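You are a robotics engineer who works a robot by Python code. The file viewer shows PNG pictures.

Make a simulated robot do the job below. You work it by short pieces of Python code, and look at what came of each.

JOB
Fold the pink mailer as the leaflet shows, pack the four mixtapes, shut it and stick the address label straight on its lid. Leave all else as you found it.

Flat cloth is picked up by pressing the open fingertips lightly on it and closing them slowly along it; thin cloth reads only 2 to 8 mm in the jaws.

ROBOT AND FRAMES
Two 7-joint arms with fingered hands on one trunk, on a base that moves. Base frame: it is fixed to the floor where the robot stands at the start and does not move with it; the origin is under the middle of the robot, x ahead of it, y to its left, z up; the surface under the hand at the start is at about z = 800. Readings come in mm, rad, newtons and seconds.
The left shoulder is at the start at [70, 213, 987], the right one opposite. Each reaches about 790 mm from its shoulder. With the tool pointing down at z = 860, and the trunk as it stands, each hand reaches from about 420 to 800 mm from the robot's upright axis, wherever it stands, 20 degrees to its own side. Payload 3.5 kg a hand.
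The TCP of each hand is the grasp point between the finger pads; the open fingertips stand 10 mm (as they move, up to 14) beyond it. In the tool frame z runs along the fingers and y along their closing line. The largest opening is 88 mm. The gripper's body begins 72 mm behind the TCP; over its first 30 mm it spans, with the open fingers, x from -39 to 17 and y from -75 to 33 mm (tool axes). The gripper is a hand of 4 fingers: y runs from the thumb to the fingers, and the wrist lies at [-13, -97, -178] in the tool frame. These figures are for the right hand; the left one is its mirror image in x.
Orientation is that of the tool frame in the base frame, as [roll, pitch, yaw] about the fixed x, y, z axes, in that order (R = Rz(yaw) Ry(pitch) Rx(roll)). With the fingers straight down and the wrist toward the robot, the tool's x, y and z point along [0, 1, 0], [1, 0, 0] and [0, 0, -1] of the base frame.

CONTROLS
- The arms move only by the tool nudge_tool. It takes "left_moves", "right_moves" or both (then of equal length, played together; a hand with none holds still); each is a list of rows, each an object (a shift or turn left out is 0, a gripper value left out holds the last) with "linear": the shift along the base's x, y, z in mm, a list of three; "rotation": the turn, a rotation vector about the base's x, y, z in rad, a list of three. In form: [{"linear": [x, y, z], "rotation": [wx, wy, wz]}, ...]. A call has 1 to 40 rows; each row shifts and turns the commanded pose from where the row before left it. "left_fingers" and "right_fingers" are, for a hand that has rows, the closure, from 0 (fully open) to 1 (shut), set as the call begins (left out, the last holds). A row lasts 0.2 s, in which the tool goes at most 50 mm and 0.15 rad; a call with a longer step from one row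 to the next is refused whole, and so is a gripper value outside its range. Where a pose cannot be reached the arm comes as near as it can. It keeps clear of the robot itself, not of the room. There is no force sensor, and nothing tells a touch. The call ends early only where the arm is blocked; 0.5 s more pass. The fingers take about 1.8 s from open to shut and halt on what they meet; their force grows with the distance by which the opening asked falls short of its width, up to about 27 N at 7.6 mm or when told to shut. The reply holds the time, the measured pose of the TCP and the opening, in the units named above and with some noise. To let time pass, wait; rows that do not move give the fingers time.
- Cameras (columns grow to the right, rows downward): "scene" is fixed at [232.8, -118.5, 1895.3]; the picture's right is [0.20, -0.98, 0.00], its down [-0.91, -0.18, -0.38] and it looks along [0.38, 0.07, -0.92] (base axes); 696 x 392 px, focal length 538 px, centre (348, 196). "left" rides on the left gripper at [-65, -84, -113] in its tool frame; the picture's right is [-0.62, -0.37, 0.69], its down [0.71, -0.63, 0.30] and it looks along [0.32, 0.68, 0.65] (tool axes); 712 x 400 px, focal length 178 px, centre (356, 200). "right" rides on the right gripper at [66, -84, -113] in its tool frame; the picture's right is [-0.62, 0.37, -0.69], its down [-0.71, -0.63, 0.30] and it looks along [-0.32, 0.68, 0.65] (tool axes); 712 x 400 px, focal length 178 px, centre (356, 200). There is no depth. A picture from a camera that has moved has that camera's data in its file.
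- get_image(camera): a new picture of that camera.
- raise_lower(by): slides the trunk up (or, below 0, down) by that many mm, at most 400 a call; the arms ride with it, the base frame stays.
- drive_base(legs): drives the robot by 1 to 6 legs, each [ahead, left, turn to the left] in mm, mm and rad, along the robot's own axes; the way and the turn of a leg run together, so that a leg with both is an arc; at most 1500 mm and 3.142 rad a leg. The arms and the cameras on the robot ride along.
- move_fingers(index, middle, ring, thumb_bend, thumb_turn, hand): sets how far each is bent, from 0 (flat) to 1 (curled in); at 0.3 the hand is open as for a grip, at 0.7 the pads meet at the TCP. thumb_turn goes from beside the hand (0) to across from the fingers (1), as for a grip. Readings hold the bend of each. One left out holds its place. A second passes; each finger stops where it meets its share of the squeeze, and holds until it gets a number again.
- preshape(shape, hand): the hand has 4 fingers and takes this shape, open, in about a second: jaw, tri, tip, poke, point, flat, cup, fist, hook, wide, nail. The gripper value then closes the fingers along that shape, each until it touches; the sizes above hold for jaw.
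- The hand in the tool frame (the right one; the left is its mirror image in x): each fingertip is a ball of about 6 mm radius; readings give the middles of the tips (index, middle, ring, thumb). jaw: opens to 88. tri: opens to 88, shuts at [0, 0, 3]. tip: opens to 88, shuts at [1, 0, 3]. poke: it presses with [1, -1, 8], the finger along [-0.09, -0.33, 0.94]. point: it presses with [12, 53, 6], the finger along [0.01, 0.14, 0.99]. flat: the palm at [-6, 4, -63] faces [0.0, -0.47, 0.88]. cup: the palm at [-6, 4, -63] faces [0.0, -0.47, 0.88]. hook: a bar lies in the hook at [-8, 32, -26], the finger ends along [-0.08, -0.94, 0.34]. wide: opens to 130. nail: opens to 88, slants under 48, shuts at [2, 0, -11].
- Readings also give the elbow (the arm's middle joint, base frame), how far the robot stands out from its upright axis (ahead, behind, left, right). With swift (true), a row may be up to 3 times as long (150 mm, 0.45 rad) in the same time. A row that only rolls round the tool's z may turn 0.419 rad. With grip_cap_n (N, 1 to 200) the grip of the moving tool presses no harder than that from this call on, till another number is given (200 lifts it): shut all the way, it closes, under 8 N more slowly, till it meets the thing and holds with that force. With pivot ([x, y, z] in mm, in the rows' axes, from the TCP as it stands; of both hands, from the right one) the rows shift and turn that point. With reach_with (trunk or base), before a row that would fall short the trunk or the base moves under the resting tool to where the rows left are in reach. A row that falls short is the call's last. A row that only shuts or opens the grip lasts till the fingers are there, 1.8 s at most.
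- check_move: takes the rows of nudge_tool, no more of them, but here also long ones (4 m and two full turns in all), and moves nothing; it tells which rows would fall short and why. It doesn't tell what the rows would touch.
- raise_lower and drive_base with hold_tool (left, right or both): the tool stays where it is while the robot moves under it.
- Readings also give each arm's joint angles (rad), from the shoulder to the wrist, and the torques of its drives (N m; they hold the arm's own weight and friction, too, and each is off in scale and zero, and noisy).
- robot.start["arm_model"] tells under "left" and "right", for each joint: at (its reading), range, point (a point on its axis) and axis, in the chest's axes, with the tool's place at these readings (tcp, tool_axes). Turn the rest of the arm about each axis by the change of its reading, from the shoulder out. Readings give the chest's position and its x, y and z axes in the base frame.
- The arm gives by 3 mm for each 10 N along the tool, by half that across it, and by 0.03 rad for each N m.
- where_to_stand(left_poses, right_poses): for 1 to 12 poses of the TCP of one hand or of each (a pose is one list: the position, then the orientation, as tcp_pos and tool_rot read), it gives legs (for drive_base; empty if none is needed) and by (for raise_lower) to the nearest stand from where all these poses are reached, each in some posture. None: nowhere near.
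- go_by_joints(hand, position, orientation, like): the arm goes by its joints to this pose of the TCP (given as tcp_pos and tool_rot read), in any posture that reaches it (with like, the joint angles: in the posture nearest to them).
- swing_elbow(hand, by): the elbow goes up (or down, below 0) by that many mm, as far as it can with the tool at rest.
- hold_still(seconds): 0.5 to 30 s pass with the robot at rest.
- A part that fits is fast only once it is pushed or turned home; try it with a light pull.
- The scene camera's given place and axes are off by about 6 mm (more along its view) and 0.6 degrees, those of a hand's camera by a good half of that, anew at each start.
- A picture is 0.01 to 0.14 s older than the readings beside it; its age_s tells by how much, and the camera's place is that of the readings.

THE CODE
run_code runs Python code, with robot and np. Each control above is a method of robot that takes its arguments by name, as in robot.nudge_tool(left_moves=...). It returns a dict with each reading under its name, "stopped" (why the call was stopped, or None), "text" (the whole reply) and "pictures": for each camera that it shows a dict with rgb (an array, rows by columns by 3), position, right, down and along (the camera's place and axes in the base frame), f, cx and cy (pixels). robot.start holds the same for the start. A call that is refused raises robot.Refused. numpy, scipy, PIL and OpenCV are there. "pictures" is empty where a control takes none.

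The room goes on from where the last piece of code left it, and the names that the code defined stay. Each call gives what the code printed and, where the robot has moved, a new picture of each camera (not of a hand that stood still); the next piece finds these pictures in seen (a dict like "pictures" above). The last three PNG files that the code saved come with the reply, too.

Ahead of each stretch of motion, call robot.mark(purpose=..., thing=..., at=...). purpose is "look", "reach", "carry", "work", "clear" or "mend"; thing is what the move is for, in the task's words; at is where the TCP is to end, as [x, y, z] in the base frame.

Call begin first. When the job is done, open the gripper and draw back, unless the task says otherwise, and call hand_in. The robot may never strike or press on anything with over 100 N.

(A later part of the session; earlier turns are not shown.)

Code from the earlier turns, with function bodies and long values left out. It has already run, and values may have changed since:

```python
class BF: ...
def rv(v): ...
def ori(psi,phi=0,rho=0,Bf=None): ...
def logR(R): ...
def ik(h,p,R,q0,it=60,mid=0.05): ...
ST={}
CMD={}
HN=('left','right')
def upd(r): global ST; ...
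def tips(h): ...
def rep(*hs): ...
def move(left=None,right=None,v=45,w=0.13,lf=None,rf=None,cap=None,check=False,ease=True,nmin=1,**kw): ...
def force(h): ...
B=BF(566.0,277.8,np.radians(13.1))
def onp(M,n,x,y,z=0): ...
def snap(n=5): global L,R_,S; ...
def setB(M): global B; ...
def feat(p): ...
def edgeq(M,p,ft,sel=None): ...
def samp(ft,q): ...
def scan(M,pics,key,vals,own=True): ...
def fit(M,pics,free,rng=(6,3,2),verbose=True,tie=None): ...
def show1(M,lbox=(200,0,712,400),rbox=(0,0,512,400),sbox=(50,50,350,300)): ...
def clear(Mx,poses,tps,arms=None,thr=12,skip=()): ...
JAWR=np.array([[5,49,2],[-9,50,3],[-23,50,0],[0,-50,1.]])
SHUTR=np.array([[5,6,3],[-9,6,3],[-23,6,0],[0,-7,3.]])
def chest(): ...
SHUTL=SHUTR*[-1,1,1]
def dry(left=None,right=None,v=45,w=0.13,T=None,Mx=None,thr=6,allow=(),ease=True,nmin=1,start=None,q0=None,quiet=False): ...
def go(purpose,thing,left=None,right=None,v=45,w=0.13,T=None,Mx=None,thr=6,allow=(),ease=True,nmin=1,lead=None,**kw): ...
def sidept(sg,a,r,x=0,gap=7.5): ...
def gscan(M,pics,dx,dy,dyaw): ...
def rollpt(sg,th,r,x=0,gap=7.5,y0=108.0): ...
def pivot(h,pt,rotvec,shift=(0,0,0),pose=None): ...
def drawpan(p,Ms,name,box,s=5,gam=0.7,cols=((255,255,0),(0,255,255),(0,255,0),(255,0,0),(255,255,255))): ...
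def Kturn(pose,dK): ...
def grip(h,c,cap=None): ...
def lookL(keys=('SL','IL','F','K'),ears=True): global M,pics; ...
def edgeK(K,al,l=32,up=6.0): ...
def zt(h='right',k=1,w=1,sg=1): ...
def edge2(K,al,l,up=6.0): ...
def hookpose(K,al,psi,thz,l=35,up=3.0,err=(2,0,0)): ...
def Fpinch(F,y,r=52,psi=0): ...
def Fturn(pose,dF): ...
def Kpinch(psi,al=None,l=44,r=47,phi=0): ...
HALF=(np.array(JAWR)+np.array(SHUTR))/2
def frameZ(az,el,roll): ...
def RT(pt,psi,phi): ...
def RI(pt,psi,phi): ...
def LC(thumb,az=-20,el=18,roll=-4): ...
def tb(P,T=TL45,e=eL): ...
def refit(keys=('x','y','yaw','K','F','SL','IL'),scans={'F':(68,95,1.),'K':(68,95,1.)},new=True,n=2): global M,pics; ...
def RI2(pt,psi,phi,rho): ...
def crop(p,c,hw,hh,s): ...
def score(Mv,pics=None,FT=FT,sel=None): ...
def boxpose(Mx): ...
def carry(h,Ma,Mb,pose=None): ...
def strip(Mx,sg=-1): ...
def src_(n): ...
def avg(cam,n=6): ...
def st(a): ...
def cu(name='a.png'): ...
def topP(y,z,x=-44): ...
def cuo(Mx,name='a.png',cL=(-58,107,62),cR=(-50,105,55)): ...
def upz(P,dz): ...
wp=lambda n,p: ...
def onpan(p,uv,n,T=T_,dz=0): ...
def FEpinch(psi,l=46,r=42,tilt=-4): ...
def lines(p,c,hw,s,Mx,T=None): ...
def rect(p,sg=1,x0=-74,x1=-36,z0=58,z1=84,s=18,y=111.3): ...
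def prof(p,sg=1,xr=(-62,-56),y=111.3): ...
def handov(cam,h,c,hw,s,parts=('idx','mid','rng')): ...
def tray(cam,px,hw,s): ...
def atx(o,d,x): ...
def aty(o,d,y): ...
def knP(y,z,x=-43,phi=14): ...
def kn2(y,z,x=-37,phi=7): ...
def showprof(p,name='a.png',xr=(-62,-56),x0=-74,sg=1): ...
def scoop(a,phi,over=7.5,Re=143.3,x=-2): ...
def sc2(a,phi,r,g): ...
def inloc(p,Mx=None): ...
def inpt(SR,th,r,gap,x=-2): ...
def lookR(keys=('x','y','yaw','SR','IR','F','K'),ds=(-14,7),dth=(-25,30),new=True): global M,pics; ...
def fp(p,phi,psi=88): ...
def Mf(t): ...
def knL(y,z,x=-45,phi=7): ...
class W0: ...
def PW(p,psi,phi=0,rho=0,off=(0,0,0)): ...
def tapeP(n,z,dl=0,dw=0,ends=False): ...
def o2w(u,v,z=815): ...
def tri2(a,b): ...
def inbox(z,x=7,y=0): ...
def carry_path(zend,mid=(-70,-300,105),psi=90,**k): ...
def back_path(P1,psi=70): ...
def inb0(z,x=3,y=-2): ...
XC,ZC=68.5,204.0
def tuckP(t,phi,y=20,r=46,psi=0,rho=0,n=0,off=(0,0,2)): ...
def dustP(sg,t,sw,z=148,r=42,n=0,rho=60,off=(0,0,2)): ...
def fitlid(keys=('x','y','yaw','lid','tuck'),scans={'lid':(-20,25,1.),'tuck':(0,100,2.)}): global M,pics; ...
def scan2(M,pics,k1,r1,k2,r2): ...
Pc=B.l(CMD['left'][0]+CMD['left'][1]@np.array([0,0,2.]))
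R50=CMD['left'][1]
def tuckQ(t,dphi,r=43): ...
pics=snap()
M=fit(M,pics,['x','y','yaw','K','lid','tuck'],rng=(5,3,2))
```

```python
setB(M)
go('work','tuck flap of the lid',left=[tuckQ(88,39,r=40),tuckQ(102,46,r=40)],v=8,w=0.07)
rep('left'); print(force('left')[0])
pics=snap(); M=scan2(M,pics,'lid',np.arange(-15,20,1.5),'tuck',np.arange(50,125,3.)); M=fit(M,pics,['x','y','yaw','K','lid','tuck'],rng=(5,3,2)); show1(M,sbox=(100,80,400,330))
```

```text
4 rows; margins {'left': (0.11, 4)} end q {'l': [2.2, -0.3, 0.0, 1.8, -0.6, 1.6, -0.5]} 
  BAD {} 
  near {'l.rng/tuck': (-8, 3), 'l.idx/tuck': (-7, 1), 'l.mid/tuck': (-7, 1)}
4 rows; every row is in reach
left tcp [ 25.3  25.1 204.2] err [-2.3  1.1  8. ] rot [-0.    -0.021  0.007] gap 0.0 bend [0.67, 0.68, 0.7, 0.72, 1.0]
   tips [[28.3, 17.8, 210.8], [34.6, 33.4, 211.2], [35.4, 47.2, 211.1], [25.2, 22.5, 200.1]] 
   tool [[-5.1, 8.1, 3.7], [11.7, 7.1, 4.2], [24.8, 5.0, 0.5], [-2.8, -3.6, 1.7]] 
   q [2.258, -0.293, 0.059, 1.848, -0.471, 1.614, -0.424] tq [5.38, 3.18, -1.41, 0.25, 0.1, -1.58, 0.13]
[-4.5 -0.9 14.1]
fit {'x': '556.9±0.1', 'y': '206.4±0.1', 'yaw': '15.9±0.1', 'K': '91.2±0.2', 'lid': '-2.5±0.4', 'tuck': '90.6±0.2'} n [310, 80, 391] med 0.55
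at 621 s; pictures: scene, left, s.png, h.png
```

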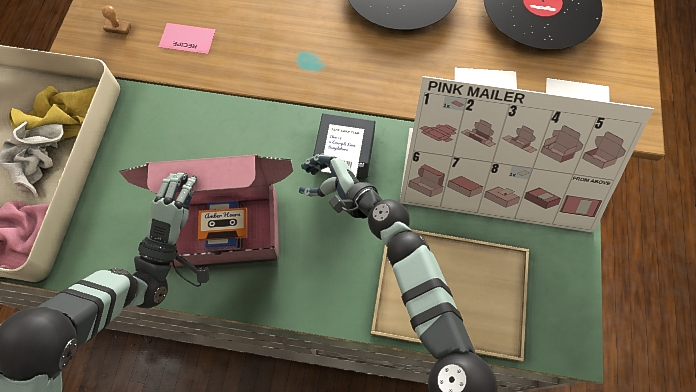

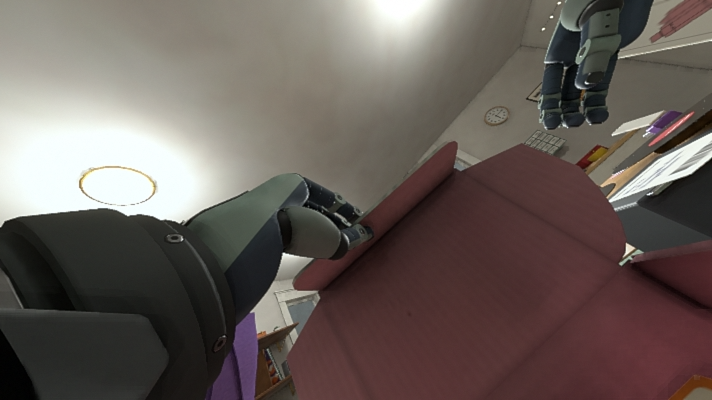

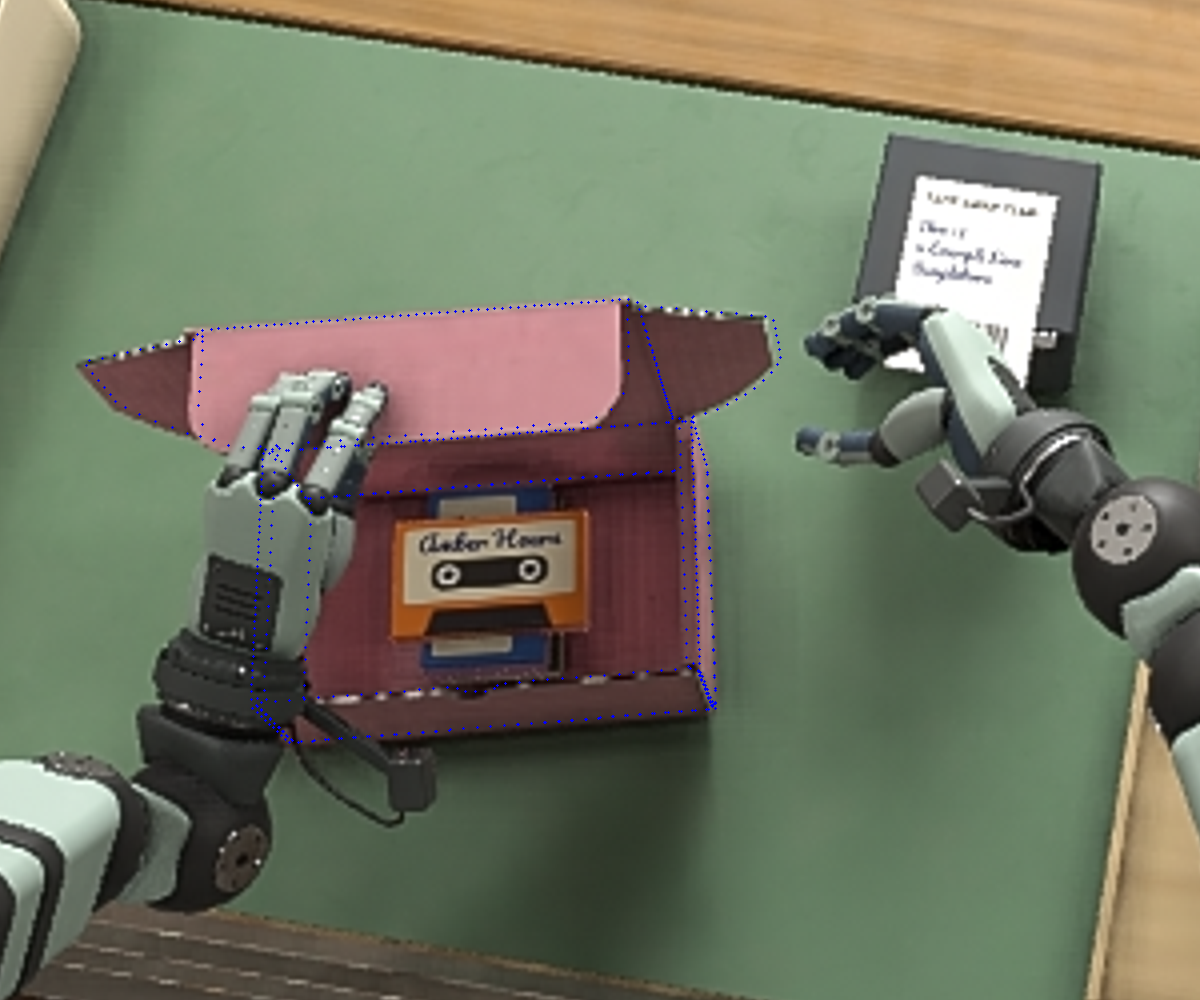

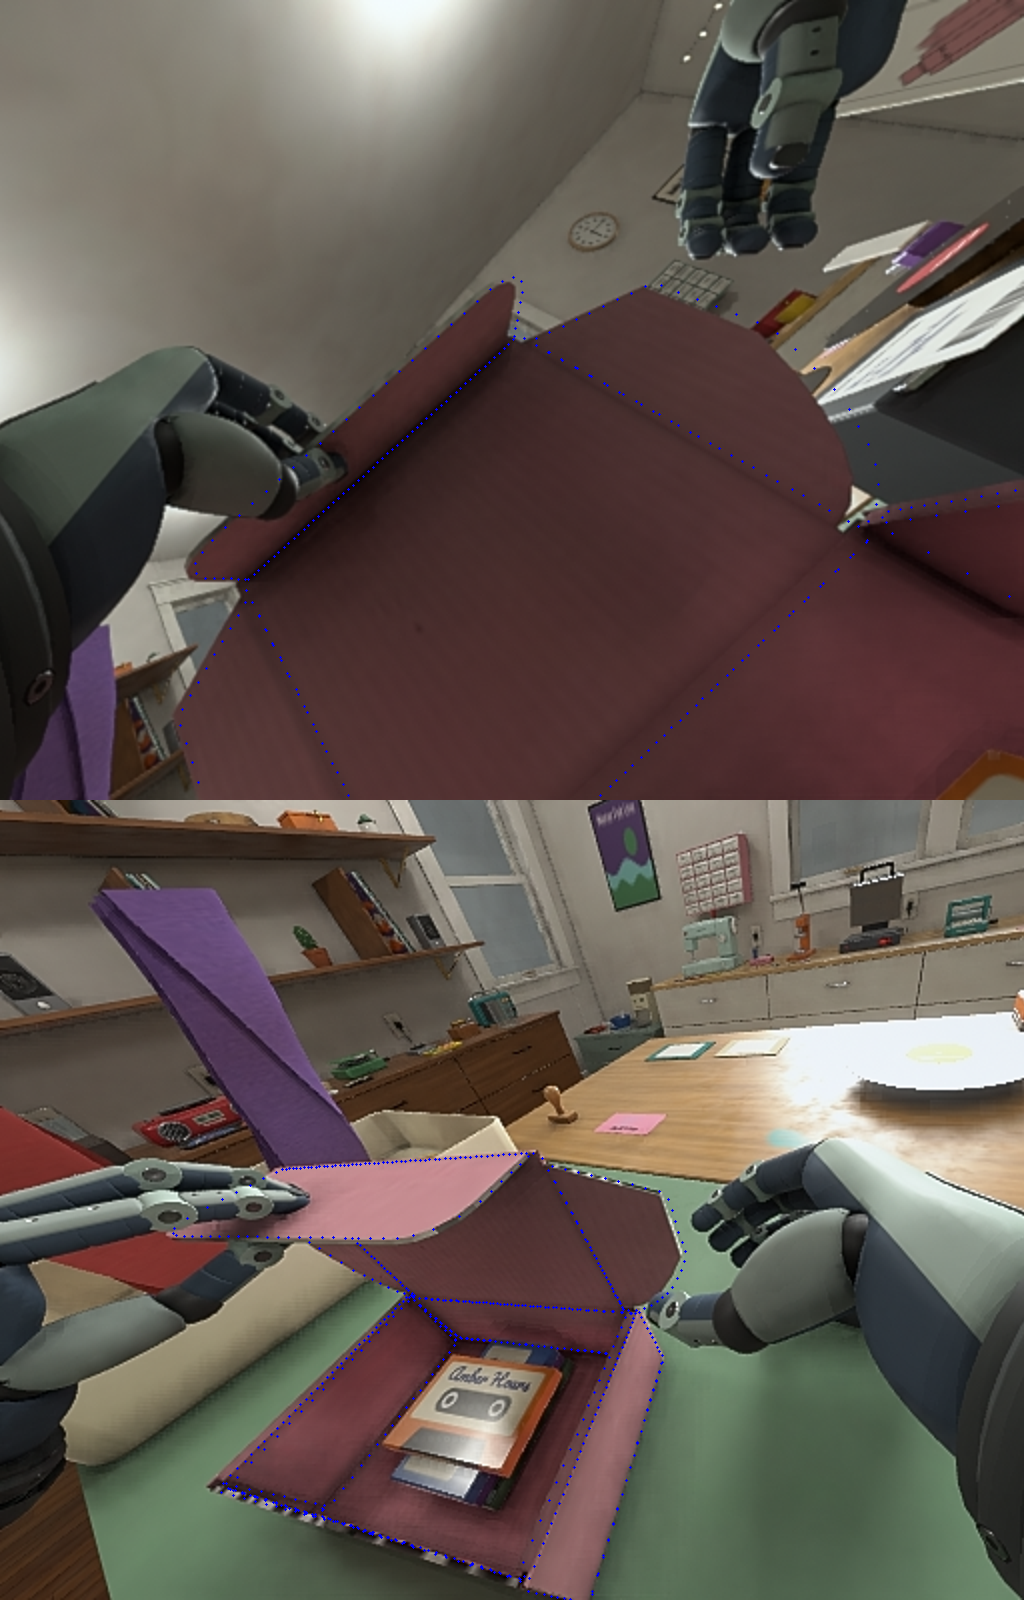

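```python
M.update(K=90,lid=0); setB(M)
def dustQ(sg,t,s,z=148,r=42,n=0,rho=55,roll=12,off=(0,0,2)):
    a=np.radians(t); R=ori(sg*s,0,-sg*rho,B)@rv([0,0,np.radians(sg*roll)])
    return B.w((XC-r*np.sin(a)+n*np.cos(a),sg*(101+r*np.cos(a)+n*np.sin(a)),z))-R@np.array(off,float),R
HL=HALF*[-1,1,1]
R1=CMD['left'][1]
def slerpR(Ra,Rb,u): return rv(logR(Rb@Ra.T)*u)@Ra
Rend=dustQ(1,0,18)[1]
LP=[(B.w((5,30,222)),slerpR(R1,Rend,0.08)),(B.w((-18,85,228)),slerpR(R1,Rend,0.35)),(B.w((10,170,200)),slerpR(R1,Rend,0.75)),dustQ(1,0,18,r=92,z=172,n=-8),dustQ(1,0,18,r=72,z=162)]
R2=CMD['right'][1]; Rr=dustQ(-1,0,18)[1]; p2=CMD['right'][0]; pr=dustQ(-1,0,18,r=92,z=172,n=-8)[0]
RP=[(p2+(pr-p2)*u,slerpR(R2,Rr,u)) for u in (0.1,0.4,0.8)]+[dustQ(-1,0,18,r=92,z=172,n=-8),dustQ(-1,0,18,r=72,z=162)]
Mr={**M,'tuck':48,'dL':0,'dR':0}
ok,q,cur=dry(left=LP,right=RP,Mx=Mr,T={'left':HL},v=40)
S1=[(0,18),(20,28),(40,40),(60,52),(78,62)]
dry(left=[dustQ(1,t,s) for t,s in S1],right=[dustQ(-1,t,s) for t,s in S1],Mx=lambda u:{**Mr,'dL':max(0,u*1.3-0.3)*78,'dR':max(0,u*1.3-0.3)*78},T={'left':SHUTL,'right':SHUTR},start=cur,q0=q,v=15)
move(left=LP+[dustQ(1,t,s) for t,s in S1],right=RP+[dustQ(-1,t,s) for t,s in S1],check=True)
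```

```text
13 rows; margins {'left': (0.15, 1), 'right': (0.91, 1)} end q {'l': [2.4, 0.3, -0.1, 1.6, -0.6, 0.2, 0.3], 'r': [2.0, 0.8, 0.8, 1.3, -0.1, -0.2, -0.2]} 
  BAD {} 
  near {'l.rng/tuck': (-7, 1), 'l.mid/tuck': (-6, 1), 'l.idx/tuck': (-1, 1)}
10 rows; margins {'left': (0.35, 10), 'right': (0.43, 10)} end q {'l': [2.3, -0.0, 0.7, 1.9, 1.1, 0.6, 1.6], 'r': [2.0, 0.5, 1.1, 1.8, 1.0, 0.9, 0.8]} 
  BAD {} 
  near {'l.idx/dL': (-7, 9), 'r.idx/dR': (-7, 9), 'r.thumb/dR': (-5, 3), 'l.thumb/dL': (-5, 3), 'l.mid/dL': (-2, 8), 'r.mid/dR': (-2, 8), 'r.rng/dR': (1, 2), 'l.rng/dL': (1, 2)}
20 rows; every row is in reach
at 621 s; pictures: scene
```

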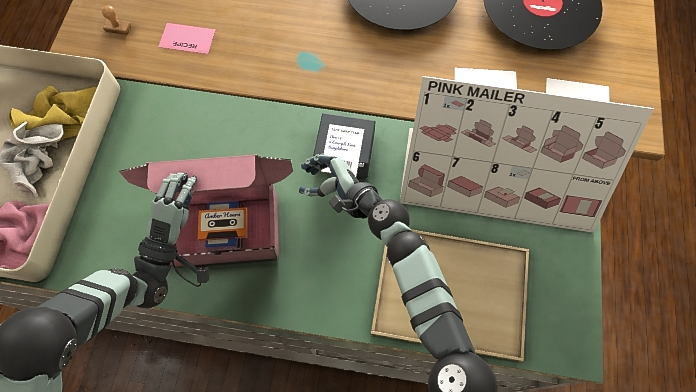

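```python
robot.mark(purpose='clear',thing='tuck flap of the lid',at=[float(a) for a in LP[0][0].round(1)])
grip('left',0.5,27); print(force('left')[0],B.l(tips('left')).round(1))
go('reach','dust flaps of the lid',left=LP,right=RP,Mx=Mr,T={'left':HL},v=[22,40,45,40,22],lf=0.6,rf=0.6)
rep()
pics=snap(); M=dict(Mr); M=gscan(M,pics,np.arange(-6,7,3.),np.arange(-6,7,3.),np.arange(-2,2.1,1.)); M=scan2(M,pics,'lid',np.arange(-8,12,2.),'tuck',np.arange(30,80,3.)); M=fit(M,pics,['x','y','yaw','K','lid','tuck'],rng=(5,3,2)); show1(M,sbox=(100,80,400,330))
```

```text
[-0.4 -0.2  4.7] [[ 34.4  14.2 227.1]
 [ 38.4  28.3 224.7]
 [ 40.2  42.4 226.2]
 [ 22.8  29.2 168.9]]
14 rows; margins {'left': (0.14, 1), 'right': (0.9, 1)} end q {'l': [2.4, 0.3, -0.1, 1.6, -0.6, 0.2, 0.3], 'r': [2.0, 0.8, 0.8, 1.3, -0.1, -0.2, -0.2]} 
  BAD {} 
  near {'l.rng/tuck': (-7, 1), 'l.mid/tuck': (-6, 1), 'l.idx/tuck': (0, 1)}
14 rows; every row is in reach
left tcp [ 66.9 174.8 162.5] err [-1.1  0.2 -0.6] rot [0.002 0.004 0.006] gap 35.5 bend [0.54, 0.54, 0.54, 0.54, 1.0]
   tips [[90.1, 174.0, 168.8], [91.0, 182.5, 157.3], [90.7, 193.2, 149.1], [43.7, 168.6, 157.4]] 
   tool [[-5.1, 23.3, 2.9], [9.2, 23.9, 3.2], [22.2, 24.3, -0.5], [0.0, -24.5, 1.8]] 
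   q [2.363, 0.194, -0.229, 1.655, -0.763, 0.304, 0.443] tq [12.06, -4.52, 0.11, -3.31, -0.67, 0.78, 0.02]
right tcp [  63.9 -175.3  157.7] err [-4.1 -0.8 -5.4] rot [0.006 0.001 0.003] gap 34.3 bend [0.54, 0.54, 0.54, 0.55, 1.0]
   tips [[87.2, -173.9, 162.9], [86.9, -182.9, 152.2], [87.7, -193.6, 143.4], [41.5, -168.2, 151.9]] 
   tool [[4.4, 23.2, 4.0], [-9.5, 22.8, 3.0], [-23.0, 24.1, -0.2], [0.1, -24.0, 3.3]] 
   q [2.019, 0.756, 0.752, 1.382, -0.134, -0.218, -0.183] tq [15.13, -2.41, 5.73, -2.58, -1.33, 0.15, -0.06]
fit {'x': '551.9±0.1', 'y': '209.9±0.1', 'yaw': '17.4±0.0', 'K': '90.3±0.2', 'lid': '0.6±0.3', 'tuck': '47.3±0.2'} n [256, 217, 192] med 0.46
at 627 s; pictures: scene, right, left, s.png, h.png
```

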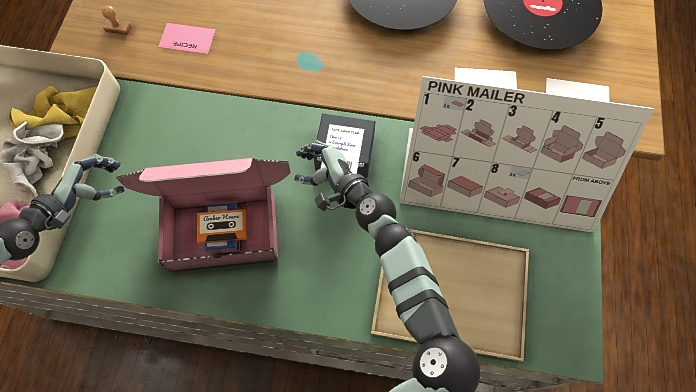

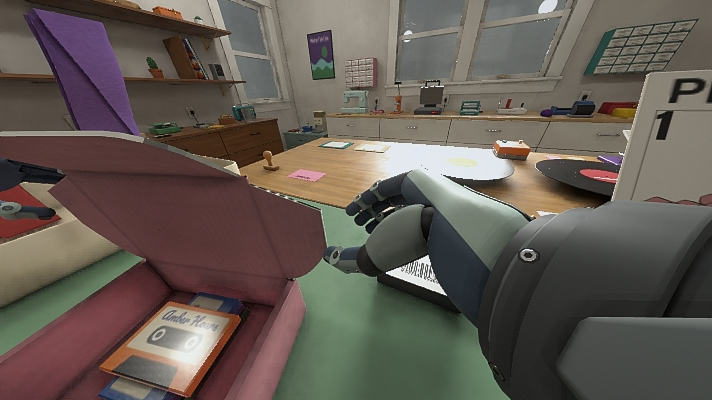

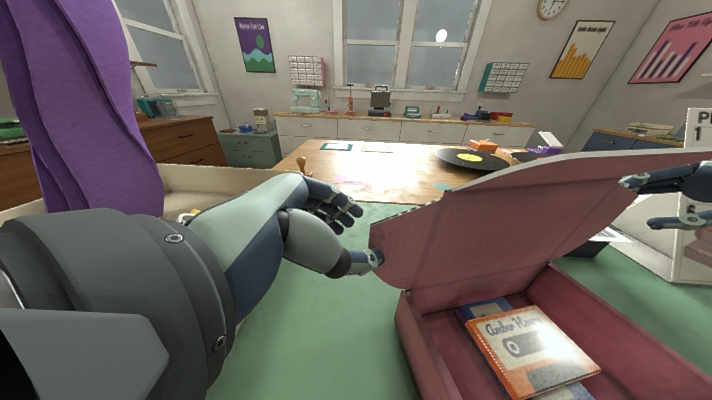

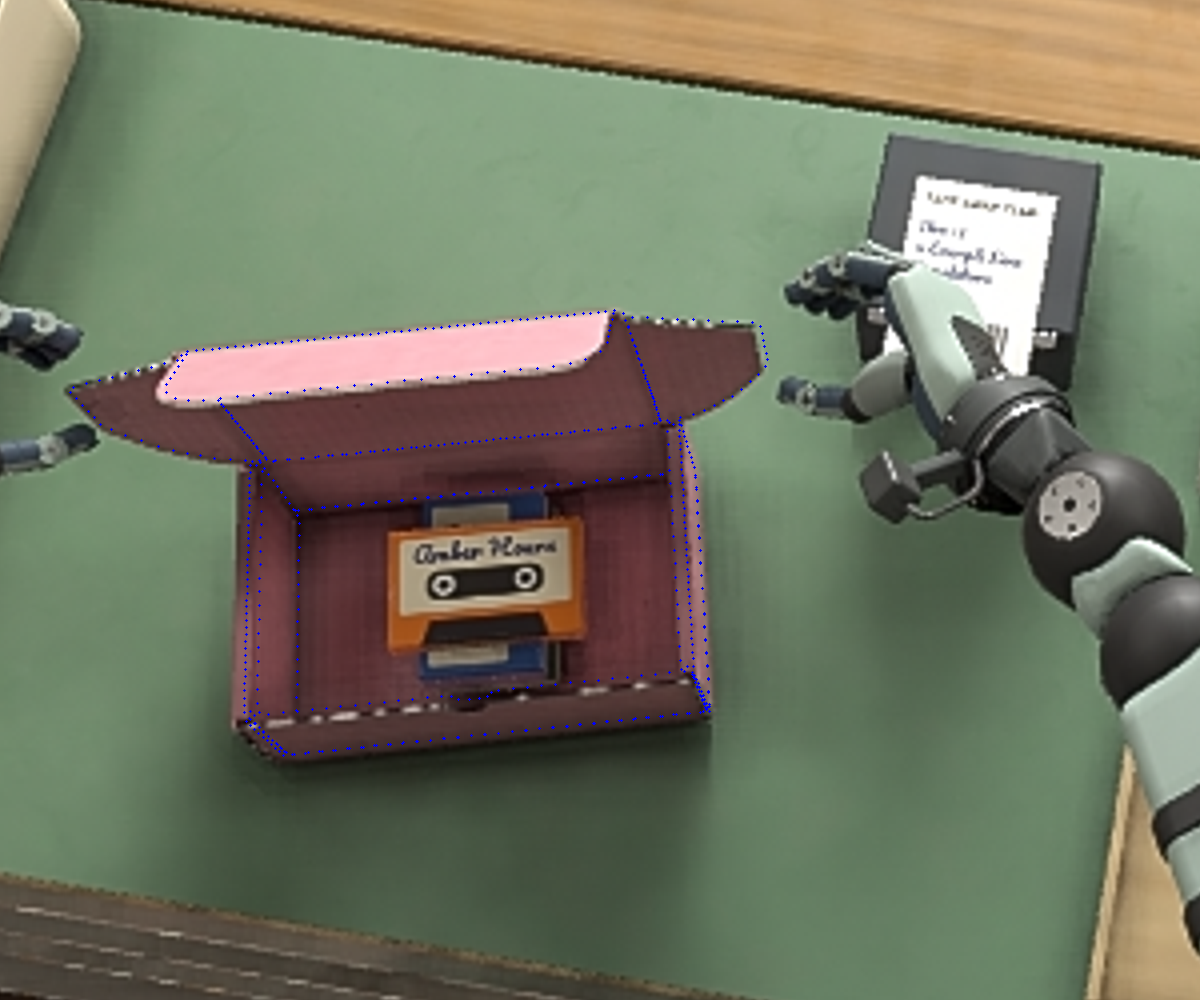

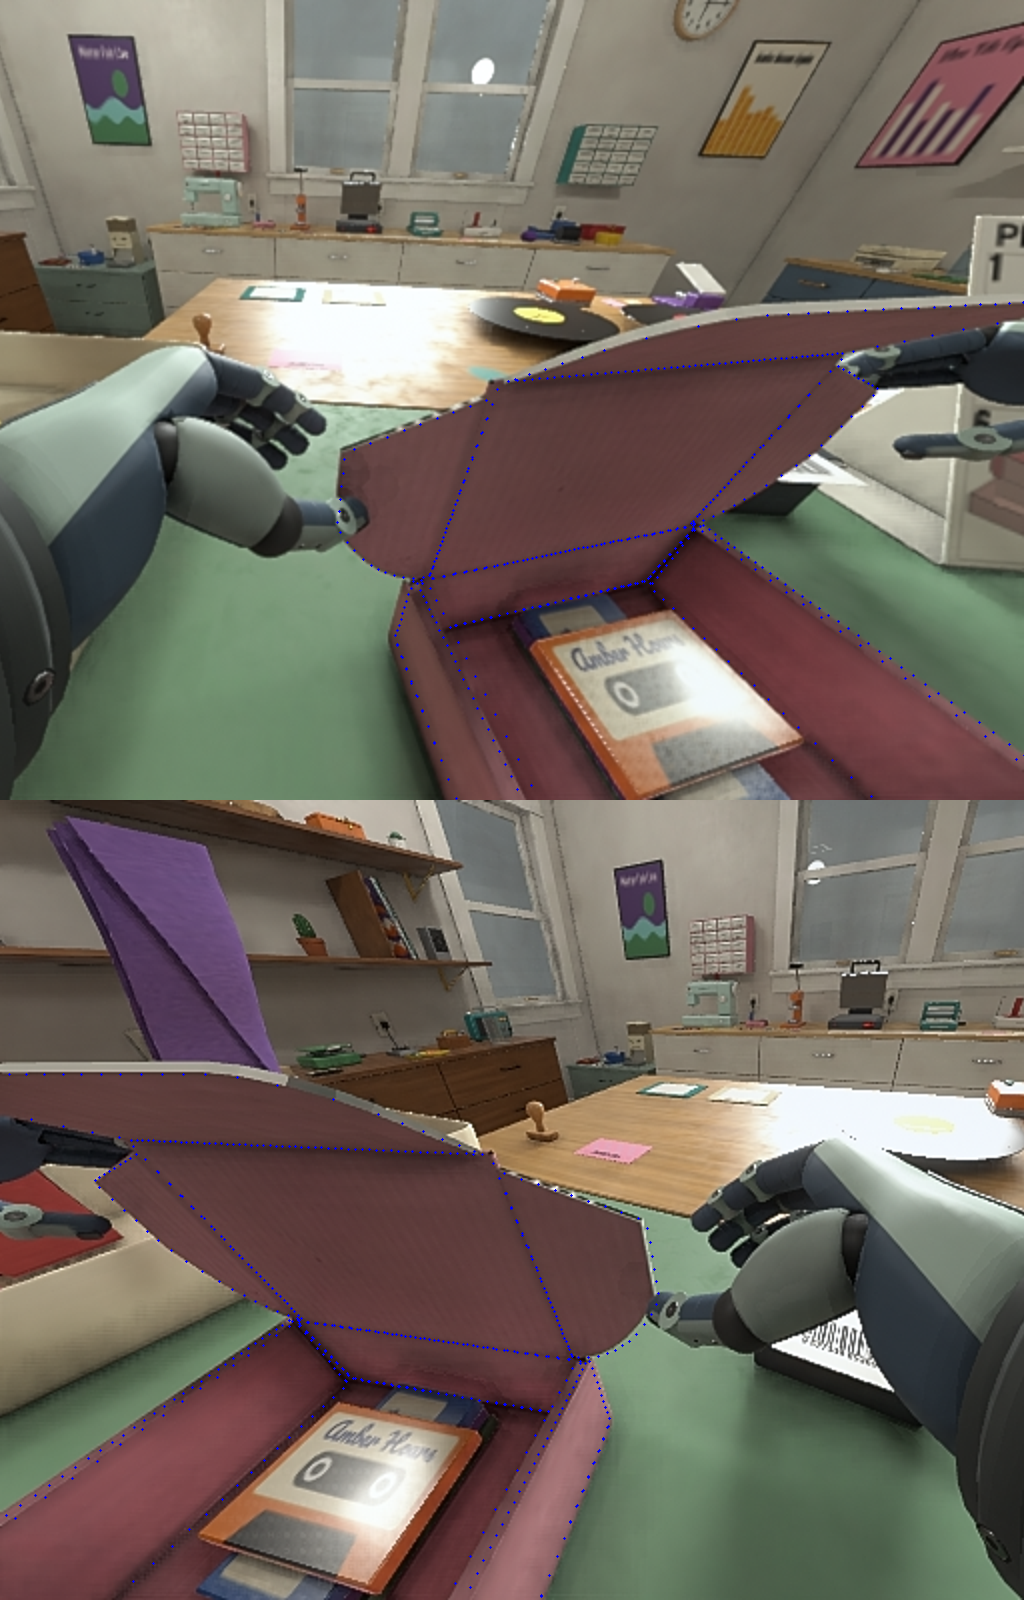

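```python
setB(M); XC=67.3
OFF={1:np.array([1,0,0.6]),-1:np.array([3,0.5,4.])}
def cmp(sg,P): return P[0]+B.R@OFF[sg],P[1]
def both(f): return {'left':[cmp(1,p) for p in f(1)],'right':[cmp(-1,p) for p in f(-1)]}
go('reach','dust flaps of the lid',**both(lambda sg:[dustQ(sg,0,18,r=56,z=154),dustQ(sg,0,18,r=43,z=149)]),v=15)
Z={'linear':[0,0,0],'rotation':[0,0,0]}
def grip2(c,cap):
    r=upd(robot.nudge_tool(left_moves=[Z],right_moves=[Z],left_fingers=c,right_fingers=c,grip_cap_n=cap)); return r
robot.mark(purpose='work',thing='dust flaps of the lid',at=[float(a) for a in CMD['right'][0].round(1)])
grip2(1.0,27)
for h in HN: print(h,B.l(tips(h)).round(1).tolist(),force(h)[0])
go('work','dust flaps of the lid',**both(lambda sg:[dustQ(sg,t,s,r=43,z=149) for t,s in ((18,29),(36,40),(52,50))]),v=10,w=0.09)
rep(); print(force('left')[0],force('right')[0])
def fitall(rl=(-12,16,2.),rd=(0,110,3.),g=True,keys=('x','y','yaw','lid','tuck','dL','dR'),new=True):
    global M,pics
    if new: pics=snap()
    if g: M=gscan(M,pics,np.arange(-12,13,3.),np.arange(-9,10,3.),np.arange(-4,4.1,2.)); M=fit(M,pics,['x','y','yaw'],rng=(5,3),verbose=False)
    M=scan(M,pics,'lid',np.arange(*rl),own=False)
    for k in ('dL','dR'): M=scan(M,pics,k,np.arange(*rd),own=True)
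    M=fit(M,pics,list(keys),rng=(5,3,2)); show1(M,sbox=(100,80,400,330))
M.update(dL=40,dR=40); fitall()
```

```text
3 rows; margins {'left': (0.59, 3), 'right': (0.96, 1)} end q {'l': [2.4, 0.2, -0.1, 1.7, -0.7, 0.4, 0.4], 'r': [2.0, 0.7, 0.8, 1.4, -0.1, -0.2, -0.2]} 
  BAD {} 
  near {}
3 rows; every row is in reach
left [[69.9, 140.0, 152.3], [70.4, 148.1, 145.2], [68.9, 160.0, 132.6], [61.4, 141.6, 149.7]] [-1.4  0.6  2.5]
right [[71.9, -139.0, 151.4], [71.7, -147.7, 143.1], [71.3, -158.5, 131.3], [63.0, -141.4, 147.9]] [ 1.2  1.7 -1.9]
7 rows; margins {'left': (0.47, 5), 'right': (0.64, 7)} end q {'l': [2.4, 0.1, 0.4, 2.0, 0.7, 0.7, 1.3], 'r': [2.1, 0.7, 0.9, 1.9, 0.4, 0.7, 0.3]} 
  BAD {} 
  near {'l.idx/dL': (-8, 2), 'l.mid/dL': (-7, 1), 'r.rng/dR': (-7, 1), 'r.mid/dR': (-7, 2), 'r.idx/dR': (-7, 2), 'l.rng/dL': (-5, 1), 'r.thumb/dR': (-1, 1), 'l.thumb/dL': (1, 1)}
7 rows; every row is in reach
left tcp [ 32.1 131.4 150.9] err [-1.   2.9  0.2] rot [ 0.011 -0.002  0.008] gap 0.0 bend [0.7, 0.71, 0.72, 0.69, 1.0]
   tips [[38.2, 129.8, 153.1], [32.7, 134.6, 145.2], [24.6, 142.5, 133.1], [29.9, 125.7, 150.6]] 
   tool [[-4.4, 3.7, 3.4], [6.1, 1.6, 2.0], [22.3, -1.0, -0.2], [-2.1, -5.5, 1.7]] 
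   q [2.529, -0.176, 0.225, 2.037, 0.469, 0.651, 1.477] tq [10.32, 0.08, 1.62, -3.17, -0.7, 1.24, 0.06]
right tcp [  34.2 -131.7  150.4] err [-1.  -3.7 -3.7] rot [ 0.003 -0.002 -0.004] gap 0.0 bend [0.68, 0.72, 0.72, 0.69, 1.0]
   tips [[41.5, -129.5, 152.3], [35.4, -136.2, 144.1], [26.6, -144.6, 132.6], [32.4, -125.7, 150.5]] 
   tool [[4.8, 4.1, 4.7], [-7.0, 2.8, 2.0], [-23.2, 0.3, -1.4], [2.7, -5.3, 2.0]] 
   q [2.122, 0.656, 0.867, 1.876, 0.398, 0.702, 0.297] tq [13.95, -4.65, 7.7, -0.78, -1.72, -0.25, 0.03]
[1.8 4.7 1.4] [ 3.3 -4.9 -1.4]
fit {'x': '546.7±0.1', 'y': '208.0±0.1', 'yaw': '18.9±0.0', 'lid': '-2.5±0.1', 'tuck': '47.8±0.2', 'dL': '48.1±0.5', 'dR': '45.7±0.7'} n [231, 150, 111] med 0.40
at 633 s; pictures: scene, right, left, s.png, h.png
```

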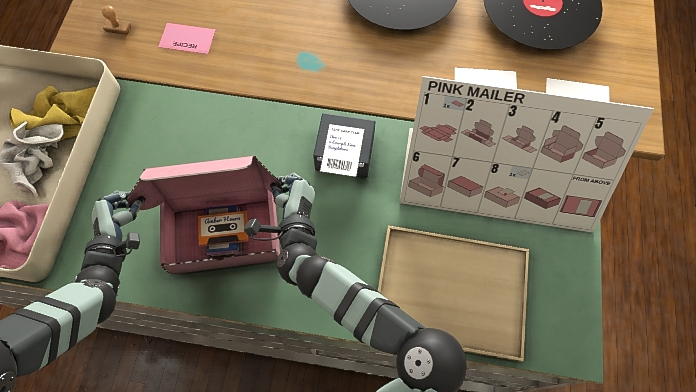

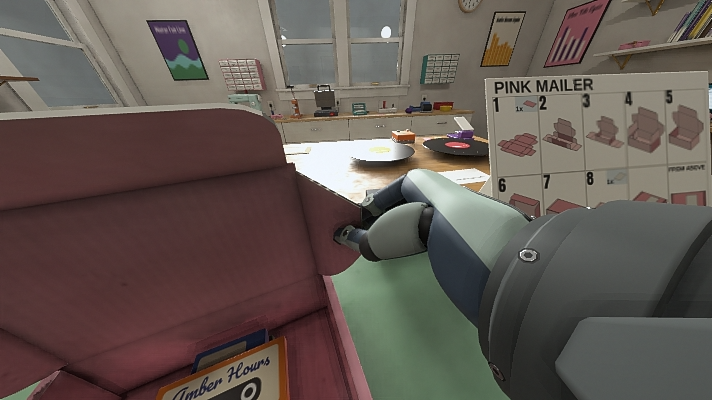

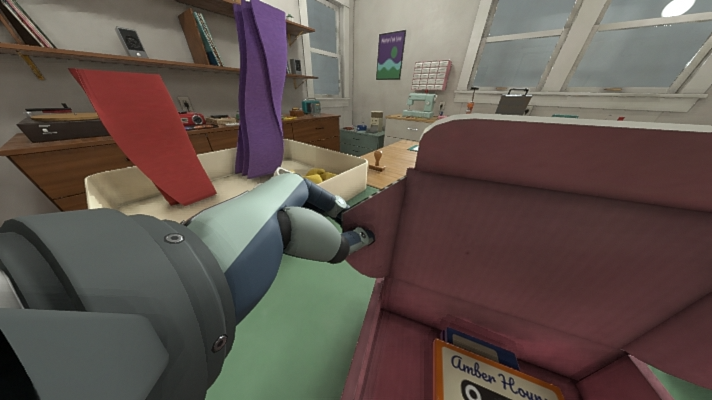

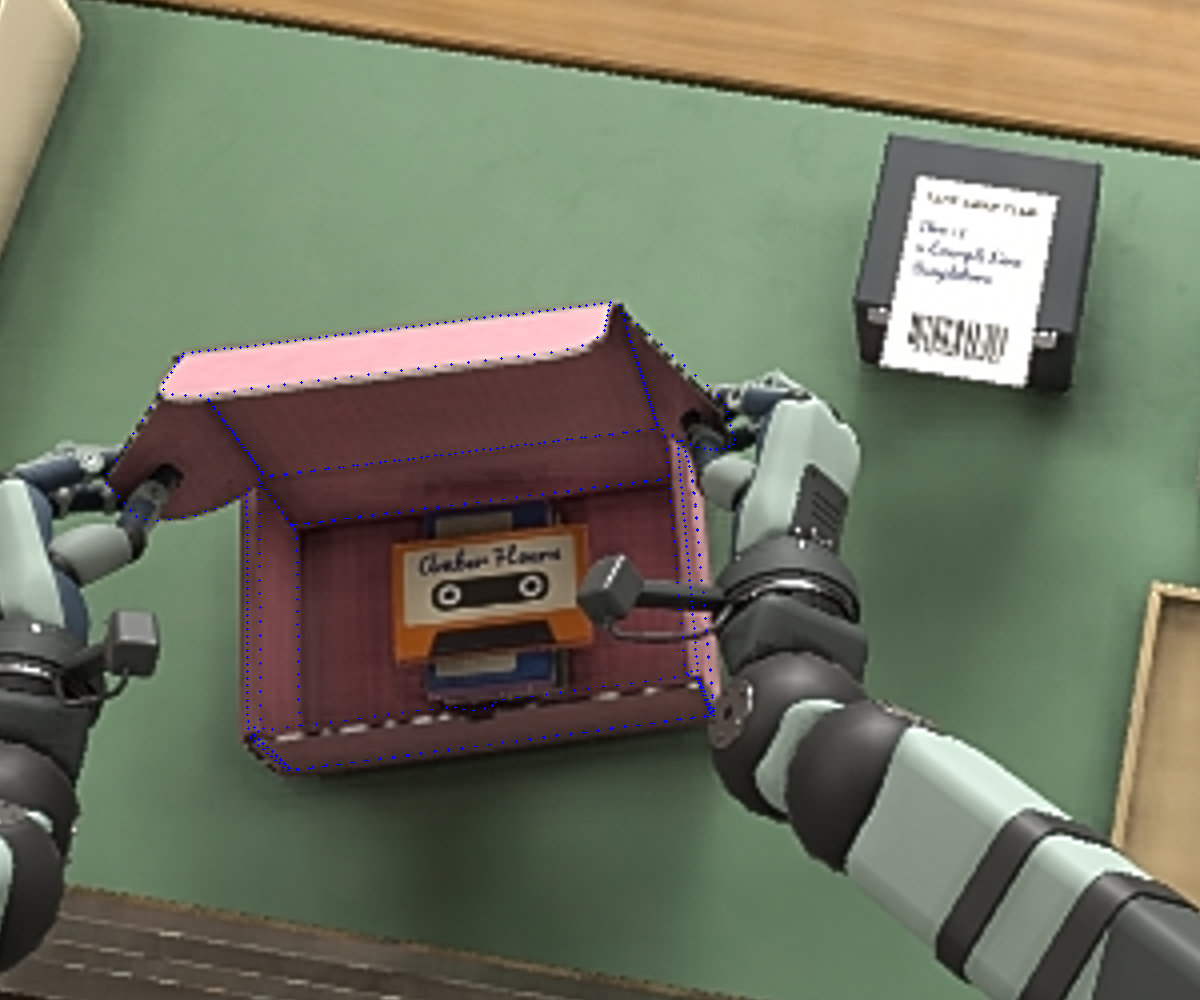

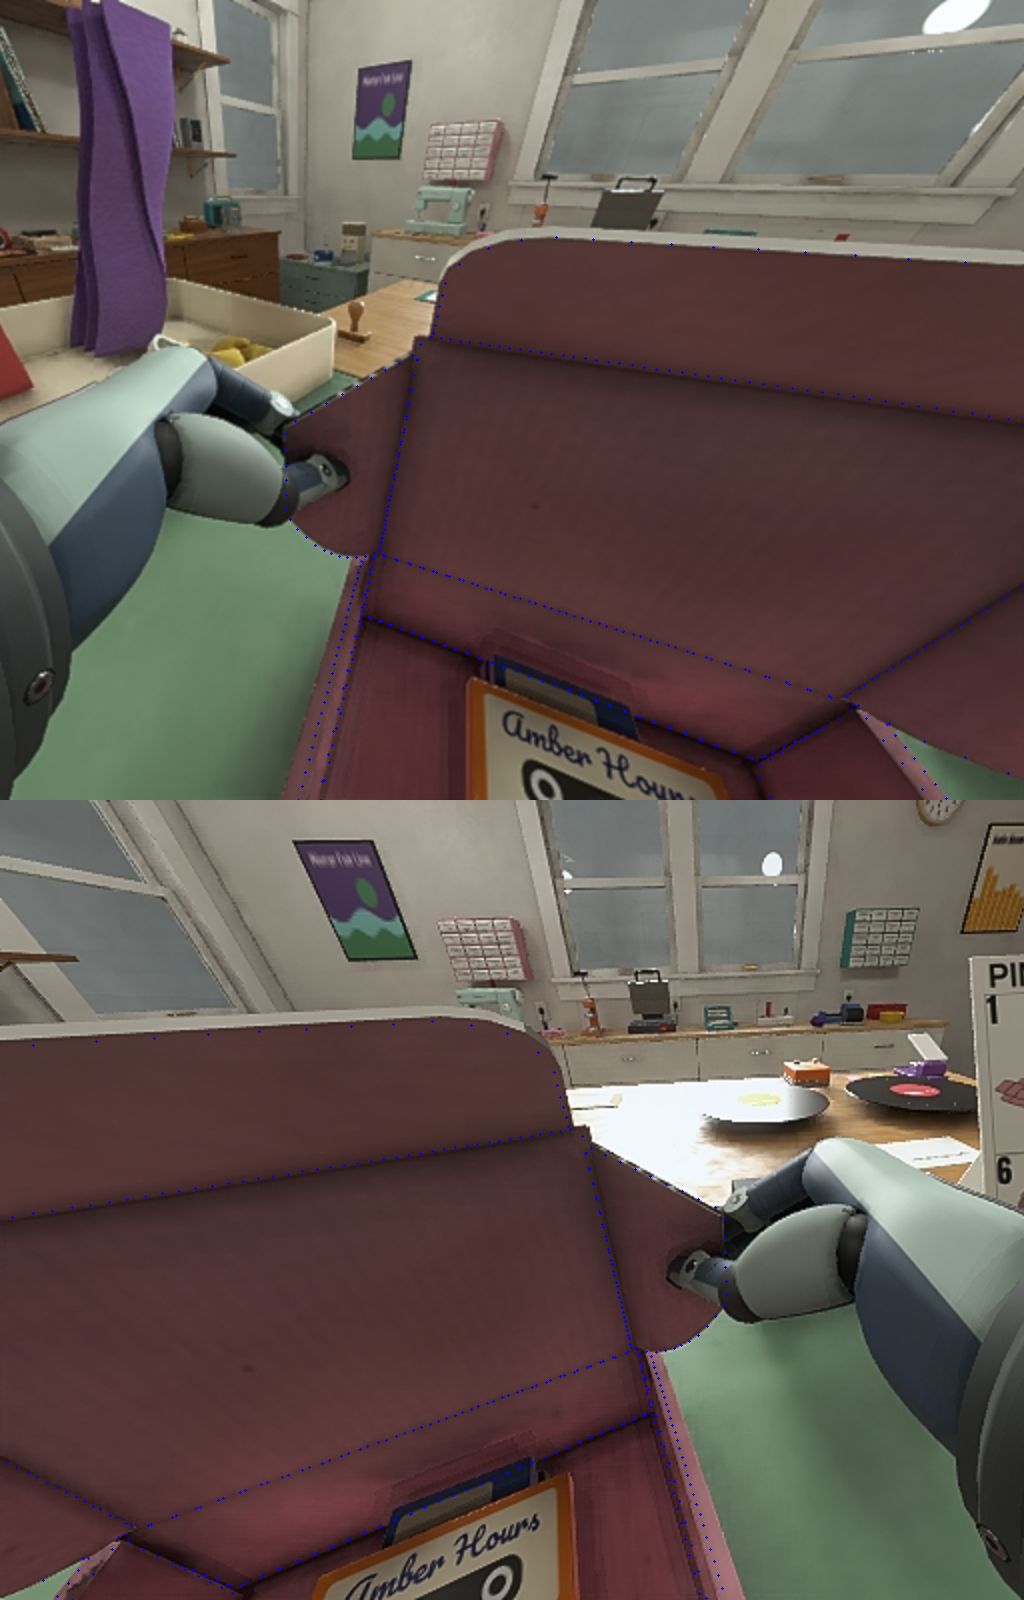

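```python
B1=B; setB(M); HZ=70.3
for h in HN: print(h,B.l(tips(h)).round(1).tolist(),B.l(CMD[h][0]).round(1))
def lidpt(sg,l,r,t,al,n=0):
    a=np.radians(al); tt=np.radians(t); d=r*np.sin(tt)-n*np.cos(tt)
    return np.array([68.5-l*np.sin(a)-d*np.cos(a),sg*(101+r*np.cos(tt)+n*np.sin(tt)),HZ+l*np.cos(a)-d*np.sin(a)])
IXT={1:np.array([-4.4,3.7,3.4]),-1:np.array([4.8,4.1,4.0])}
def idxP(sg,t,s,al,pit,l=82,r=41,n=6.5,rho=55,roll=12,Bf=None):
    Bf=Bf or B
    R=Bf.R@rv([0,-np.radians(pit),0])@ori(sg*s,0,-sg*rho)@rv([0,0,np.radians(sg*roll)])
    return Bf.w(lidpt(sg,l,r,t,al,n))-R@IXT[sg],R
TI=JAWR.copy(); TI[0]=IXT[-1]; TIL=TI*[-1,1,1]
seq=[(72,62,-2,0),(97,64,0,0),(97,62,15,9),(97,60,35,21),(97,58,56,32)]
for yaw,x in ((M['yaw'],M['x']),(11,556)):
    Mb={**M,'yaw':yaw,'x':x}; Bf=BF(x,M['y'],np.radians(yaw))
    f=lambda u:{**Mb,'dL':min(97,50+u*150),'dR':min(97,50+u*150),'lid':max(0,(u-0.3)/0.7*56)}
    print(yaw); dry(left=[idxP(1,*a,Bf=Bf) for a in seq],right=[idxP(-1,*a,Bf=Bf) for a in seq],Mx=f,T={'left':TIL,'right':TI},v=14,thr=10)
    move(left=[idxP(1,*a,Bf=Bf) for a in seq],right=[idxP(-1,*a,Bf=Bf) for a in seq],v=14,check=True)
```

```text
left [[47.3, 128.8, 153.1], [41.9, 133.8, 145.2], [34.1, 141.9, 133.1], [38.9, 124.9, 150.6]] [ 42.2 127.7 150.7]
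right [[43.4, -130.5, 152.3], [37.1, -137.0, 144.1], [28.2, -145.2, 132.6], [34.5, -126.4, 150.5]] [  37.2 -128.9  154.1]
18.92239669837713
11 rows; margins {'left': (-250.11, 11), 'right': (0.23, 11)} end q {'l': [1.6, -0.4, 0.1, 2.0, 1.5, 0.3, 3.0], 'r': [1.9, 0.1, 0.5, 1.9, 0.5, 1.8, 1.2]} 
  BAD {'r.flange/table': (-2, 11)} 
  near {'r.thumb/F': (-8, 10), 'l.thumb/F': (-8, 10), 'l.idx/dL': (-4, 4), 'r.idx/dR': (-3, 4), 'r.idx/TR': (1, 11), 'l.idx/TL': (2, 11), 'r.idx/IR': (2, 11), 'l.idx/IL': (3, 11), 'l.thumb/IL': (5, 10), 'r.idx/SR': (5, 11), 'l.thumb/TL': (6, 10), 'r.thumb/TR': (6, 10), 'r.thumb/IR': (6, 10), 'l.idx/SL': (6, 11)}
11 rows; left hand would fall short: row 6, 7, 8, 9, 10, 11 (row 6: the arm would meet the robot's body; short by 6.0 mm and 0.035 rad; another posture of the arm reaches the last pose; with reach_with the robot looks for a place from which the rows are in reach)
left fingertips at the last pose, as now bent (base frame): [[492.0, 299.0, 882.0], [489.0, 302.0, 871.0], [485.0, 308.0, 856.0], [488.0, 292.0, 875.0]]
right fingertips at the last pose, as now bent (base frame): [[557.0, 103.0, 877.0], [558.0, 97.0, 867.0], [558.0, 91.0, 852.0], [550.0, 106.0, 870.0]]
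11
12 rows; margins {'left': (-259.23, 12), 'right': (-265.45, 12)} end q {'l': [1.6, -0.4, -0.1, 2.0, 1.5, 0.5, 3.0], 'r': [1.6, -0.4, -0.1, 2.1, 1.5, 0.5, 3.0]} 
  BAD {'l.arm/r.arm': (-5, 8), 'r.flange/table': (1, 12)} 
  near {'l.thumb/F': (-8, 11), 'r.thumb/F': (-8, 11), 'r.idx/dR': (-4, 5), 'l.idx/dL': (-4, 5), 'r.idx/TR': (1, 12), 'l.idx/TL': (2, 12), 'r.idx/IR': (2, 12), 'l.idx/IL': (3, 12), 'l.thumb/IL': (5, 11), 'r.idx/SR': (5, 12), 'l.thumb/TL': (6, 11), 'r.thumb/TR': (6, 11), 'r.thumb/IR': (6, 11), 'l.idx/SL': (6, 12)}
12 rows; left hand would fall short: row 8, 9, 10, 11, 12 (row 8: the arm would meet the robot's body; short by 7.0 mm and 0.052 rad; another posture of the arm reaches the last pose; with reach_with the robot looks for a place from which the rows are in reach)
left fingertips at the last pose, as now bent (base frame): [[514.0, 305.0, 882.0], [512.0, 309.0, 871.0], [508.0, 315.0, 856.0], [509.0, 298.0, 875.0]]
right fingertips at the last pose, as now bent (base frame): [[552.0, 103.0, 877.0], [552.0, 97.0, 867.0], [551.0, 90.0, 852.0], [545.0, 107.0, 870.0]]
at 633 s; pictures: scene
```

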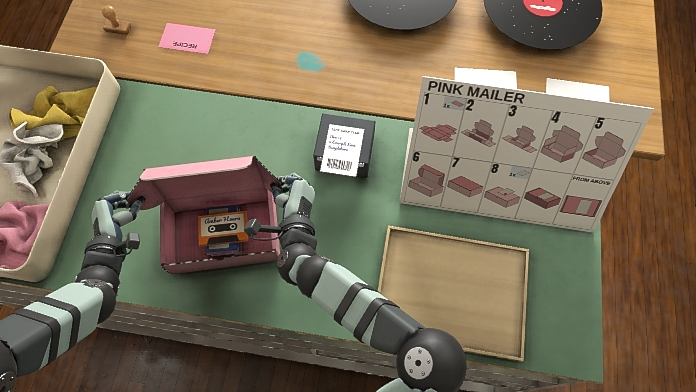

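```python
import itertools
c_,C_=chest(); res=[]
TI=JAWR.copy(); TI[0]=IXT[-1]; TI[3]=[0,-40,2]; TIL=TI*[-1,1,1]
for yaw,x in ((M['yaw'],M['x']),(11,560)):
  Bf=BF(x,M['y'],np.radians(yaw)); print(yaw)
  for s,rho,roll,pit in itertools.product((48,58),(45,60,72),(12,-6),(0,)):
    mg={}; cl={}
    q={h:np.array(ST[h+'_joint angles']) for h in HN}
    for al in (0,20,40,56):
        poses={};arms={}
        for sg,h in ((1,'left'),(-1,'right')):
            P=idxP(sg,97,s,al,pit*al/56,rho=rho,roll=roll,Bf=Bf); poses[h]=P
            q[h],e,er,m,P_=ik(h,C_.T@(P[0]-c_),C_.T@P[1],q[h],it=30,mid=0.03); arms[h]=P_@C_.T+c_; mg[h]=min(mg.get(h,9),m if e<2 and er<.02 else -1)
        for k,d in clear({**M,'yaw':yaw,'x':x,'dL':97,'dR':97,'lid':al},poses,{'left':TIL,'right':TI},arms,10).items():
            if 'idx' not in k and k[0]=='r' or '/r.' in k: cl[k]=min(cl.get(k,99),d)
    print(s,rho,roll,{h:round(v,2) for h,v in mg.items()},q['left'].round(1),cl)
```

```text
18.92239669837713
48 45 12 {'left': np.float64(0.36), 'right': np.float64(0.45)} [2.3 0.  0.7 2.1 1.1 0.7 1.5] {'r.thumb/F': 0, 'r.thumb/dR': 9}
48 45 -6 {'left': np.float64(0.38), 'right': np.float64(0.51)} [2.3 0.  0.7 2.1 1.1 0.4 1.7] {'r.thumb/tuck': 2}
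48 60 12 {'left': np.float64(0.15), 'right': np.float64(0.42)} [ 2.2 -0.2  0.5  2.1  1.3  1.   2.1] {'r.thumb/F': -2, 'r.thumb/dR': 10}
48 60 -6 {'left': np.float64(0.3), 'right': np.float64(0.43)} [ 2.2 -0.   0.7  2.1  1.2  0.8  2. ] {}
48 72 12 {'left': -1, 'right': np.float64(0.47)} [ 2.  -0.4  0.2  2.1  1.5  0.9  2.9] {'r.thumb/F': -6, 'r.thumb/TR': 10, 'r.thumb/IR': 10}
48 72 -6 {'left': np.float64(0.1), 'right': np.float64(0.41)} [ 2.1 -0.2  0.5  2.1  1.4  0.9  2.5] {'r.thumb/F': 9}
58 45 12 {'left': np.float64(0.26), 'right': np.float64(0.47)} [ 2.3 -0.1  0.7  2.1  1.2  0.5  1.8] {'r.thumb/tuck': 2, 'r.thumb/F': 3, 'r.palm/tuck': 9}
58 45 -6 {'left': np.float64(0.3), 'right': np.float64(0.41)} [ 2.3 -0.1  0.7  2.   1.2  0.3  1.9] {'r.thumb/tuck': -5, 'r.palm/tuck': 7}
58 60 12 {'left': np.float64(0.07), 'right': np.float64(0.41)} [ 2.2 -0.3  0.5  2.1  1.4  0.7  2.3] {'r.thumb/F': -1}
58 60 -6 {'left': np.float64(0.2), 'right': np.float64(0.45)} [ 2.2 -0.2  0.7  2.1  1.3  0.5  2.3] {'r.thumb/tuck': 9}
58 72 12 {'left': -1, 'right': np.float64(0.43)} [ 2.  -0.4  0.4  2.   1.5  0.7  2.8] {'r.thumb/F': -4}
58 72 -6 {'left': np.float64(0.05), 'right': np.float64(0.42)} [ 2.1 -0.3  0.6  2.1  1.4  0.7  2.7] {}
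11
48 45 12 {'left': np.float64(0.46), 'right': np.float64(0.46)} [2.2 0.4 0.8 2.1 0.9 0.8 0.9] {'r.thumb/F': 0, 'r.thumb/dR': 9}
48 45 -6 {'left': np.float64(0.5), 'right': np.float64(0.44)} [2.2 0.2 0.8 2.  1.  0.5 1.3] {'r.thumb/tuck': 2}
48 60 12 {'left': np.float64(0.41), 'right': np.float64(0.4)} [2.1 0.4 0.6 2.1 0.5 1.2 0.8] {'r.thumb/F': -2, 'r.thumb/dR': 10}
48 60 -6 {'left': np.float64(0.44), 'right': np.float64(0.44)} [2.1 0.3 0.8 2.1 0.9 0.9 1.4] {}
48 72 12 {'left': np.float64(0.42), 'right': np.float64(0.41)} [2.1 0.1 0.3 2.1 0.  1.4 0.9] {'r.thumb/F': -6, 'r.thumb/TR': 10, 'r.thumb/IR': 10}
48 72 -6 {'left': np.float64(0.41), 'right': np.float64(0.4)} [2.  0.4 0.7 2.1 0.6 1.2 1.2] {'r.thumb/F': 9}
58 45 12 {'left': np.float64(0.39), 'right': np.float64(0.4)} [2.2 0.1 0.7 2.  1.1 0.7 1.4] {'r.thumb/tuck': 2, 'r.thumb/F': 3, 'r.palm/tuck': 9}
58 45 -6 {'left': np.float64(0.39), 'right': np.float64(0.35)} [2.2 0.  0.7 1.9 1.1 0.4 1.6] {'r.thumb/tuck': -5, 'r.palm/tuck': 7}
58 60 12 {'left': np.float64(0.22), 'right': np.float64(0.25)} [ 2.1 -0.   0.6  2.   1.2  1.   1.9] {'r.thumb/F': -1}
58 60 -6 {'left': np.float64(0.33), 'right': np.float64(0.34)} [2.2 0.  0.7 2.  1.1 0.7 1.9] {'r.thumb/tuck': 9}
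58 72 12 {'left': np.float64(0.0), 'right': np.float64(0.43)} [ 2.  -0.4  0.3  2.   1.5  1.   2.6] {'r.thumb/F': -4}
58 72 -6 {'left': np.float64(0.17), 'right': np.float64(0.19)} [ 2.1 -0.1  0.6  2.   1.3  1.   2.3] {}
at 633 s; pictures: none, as the robot has not moved
```

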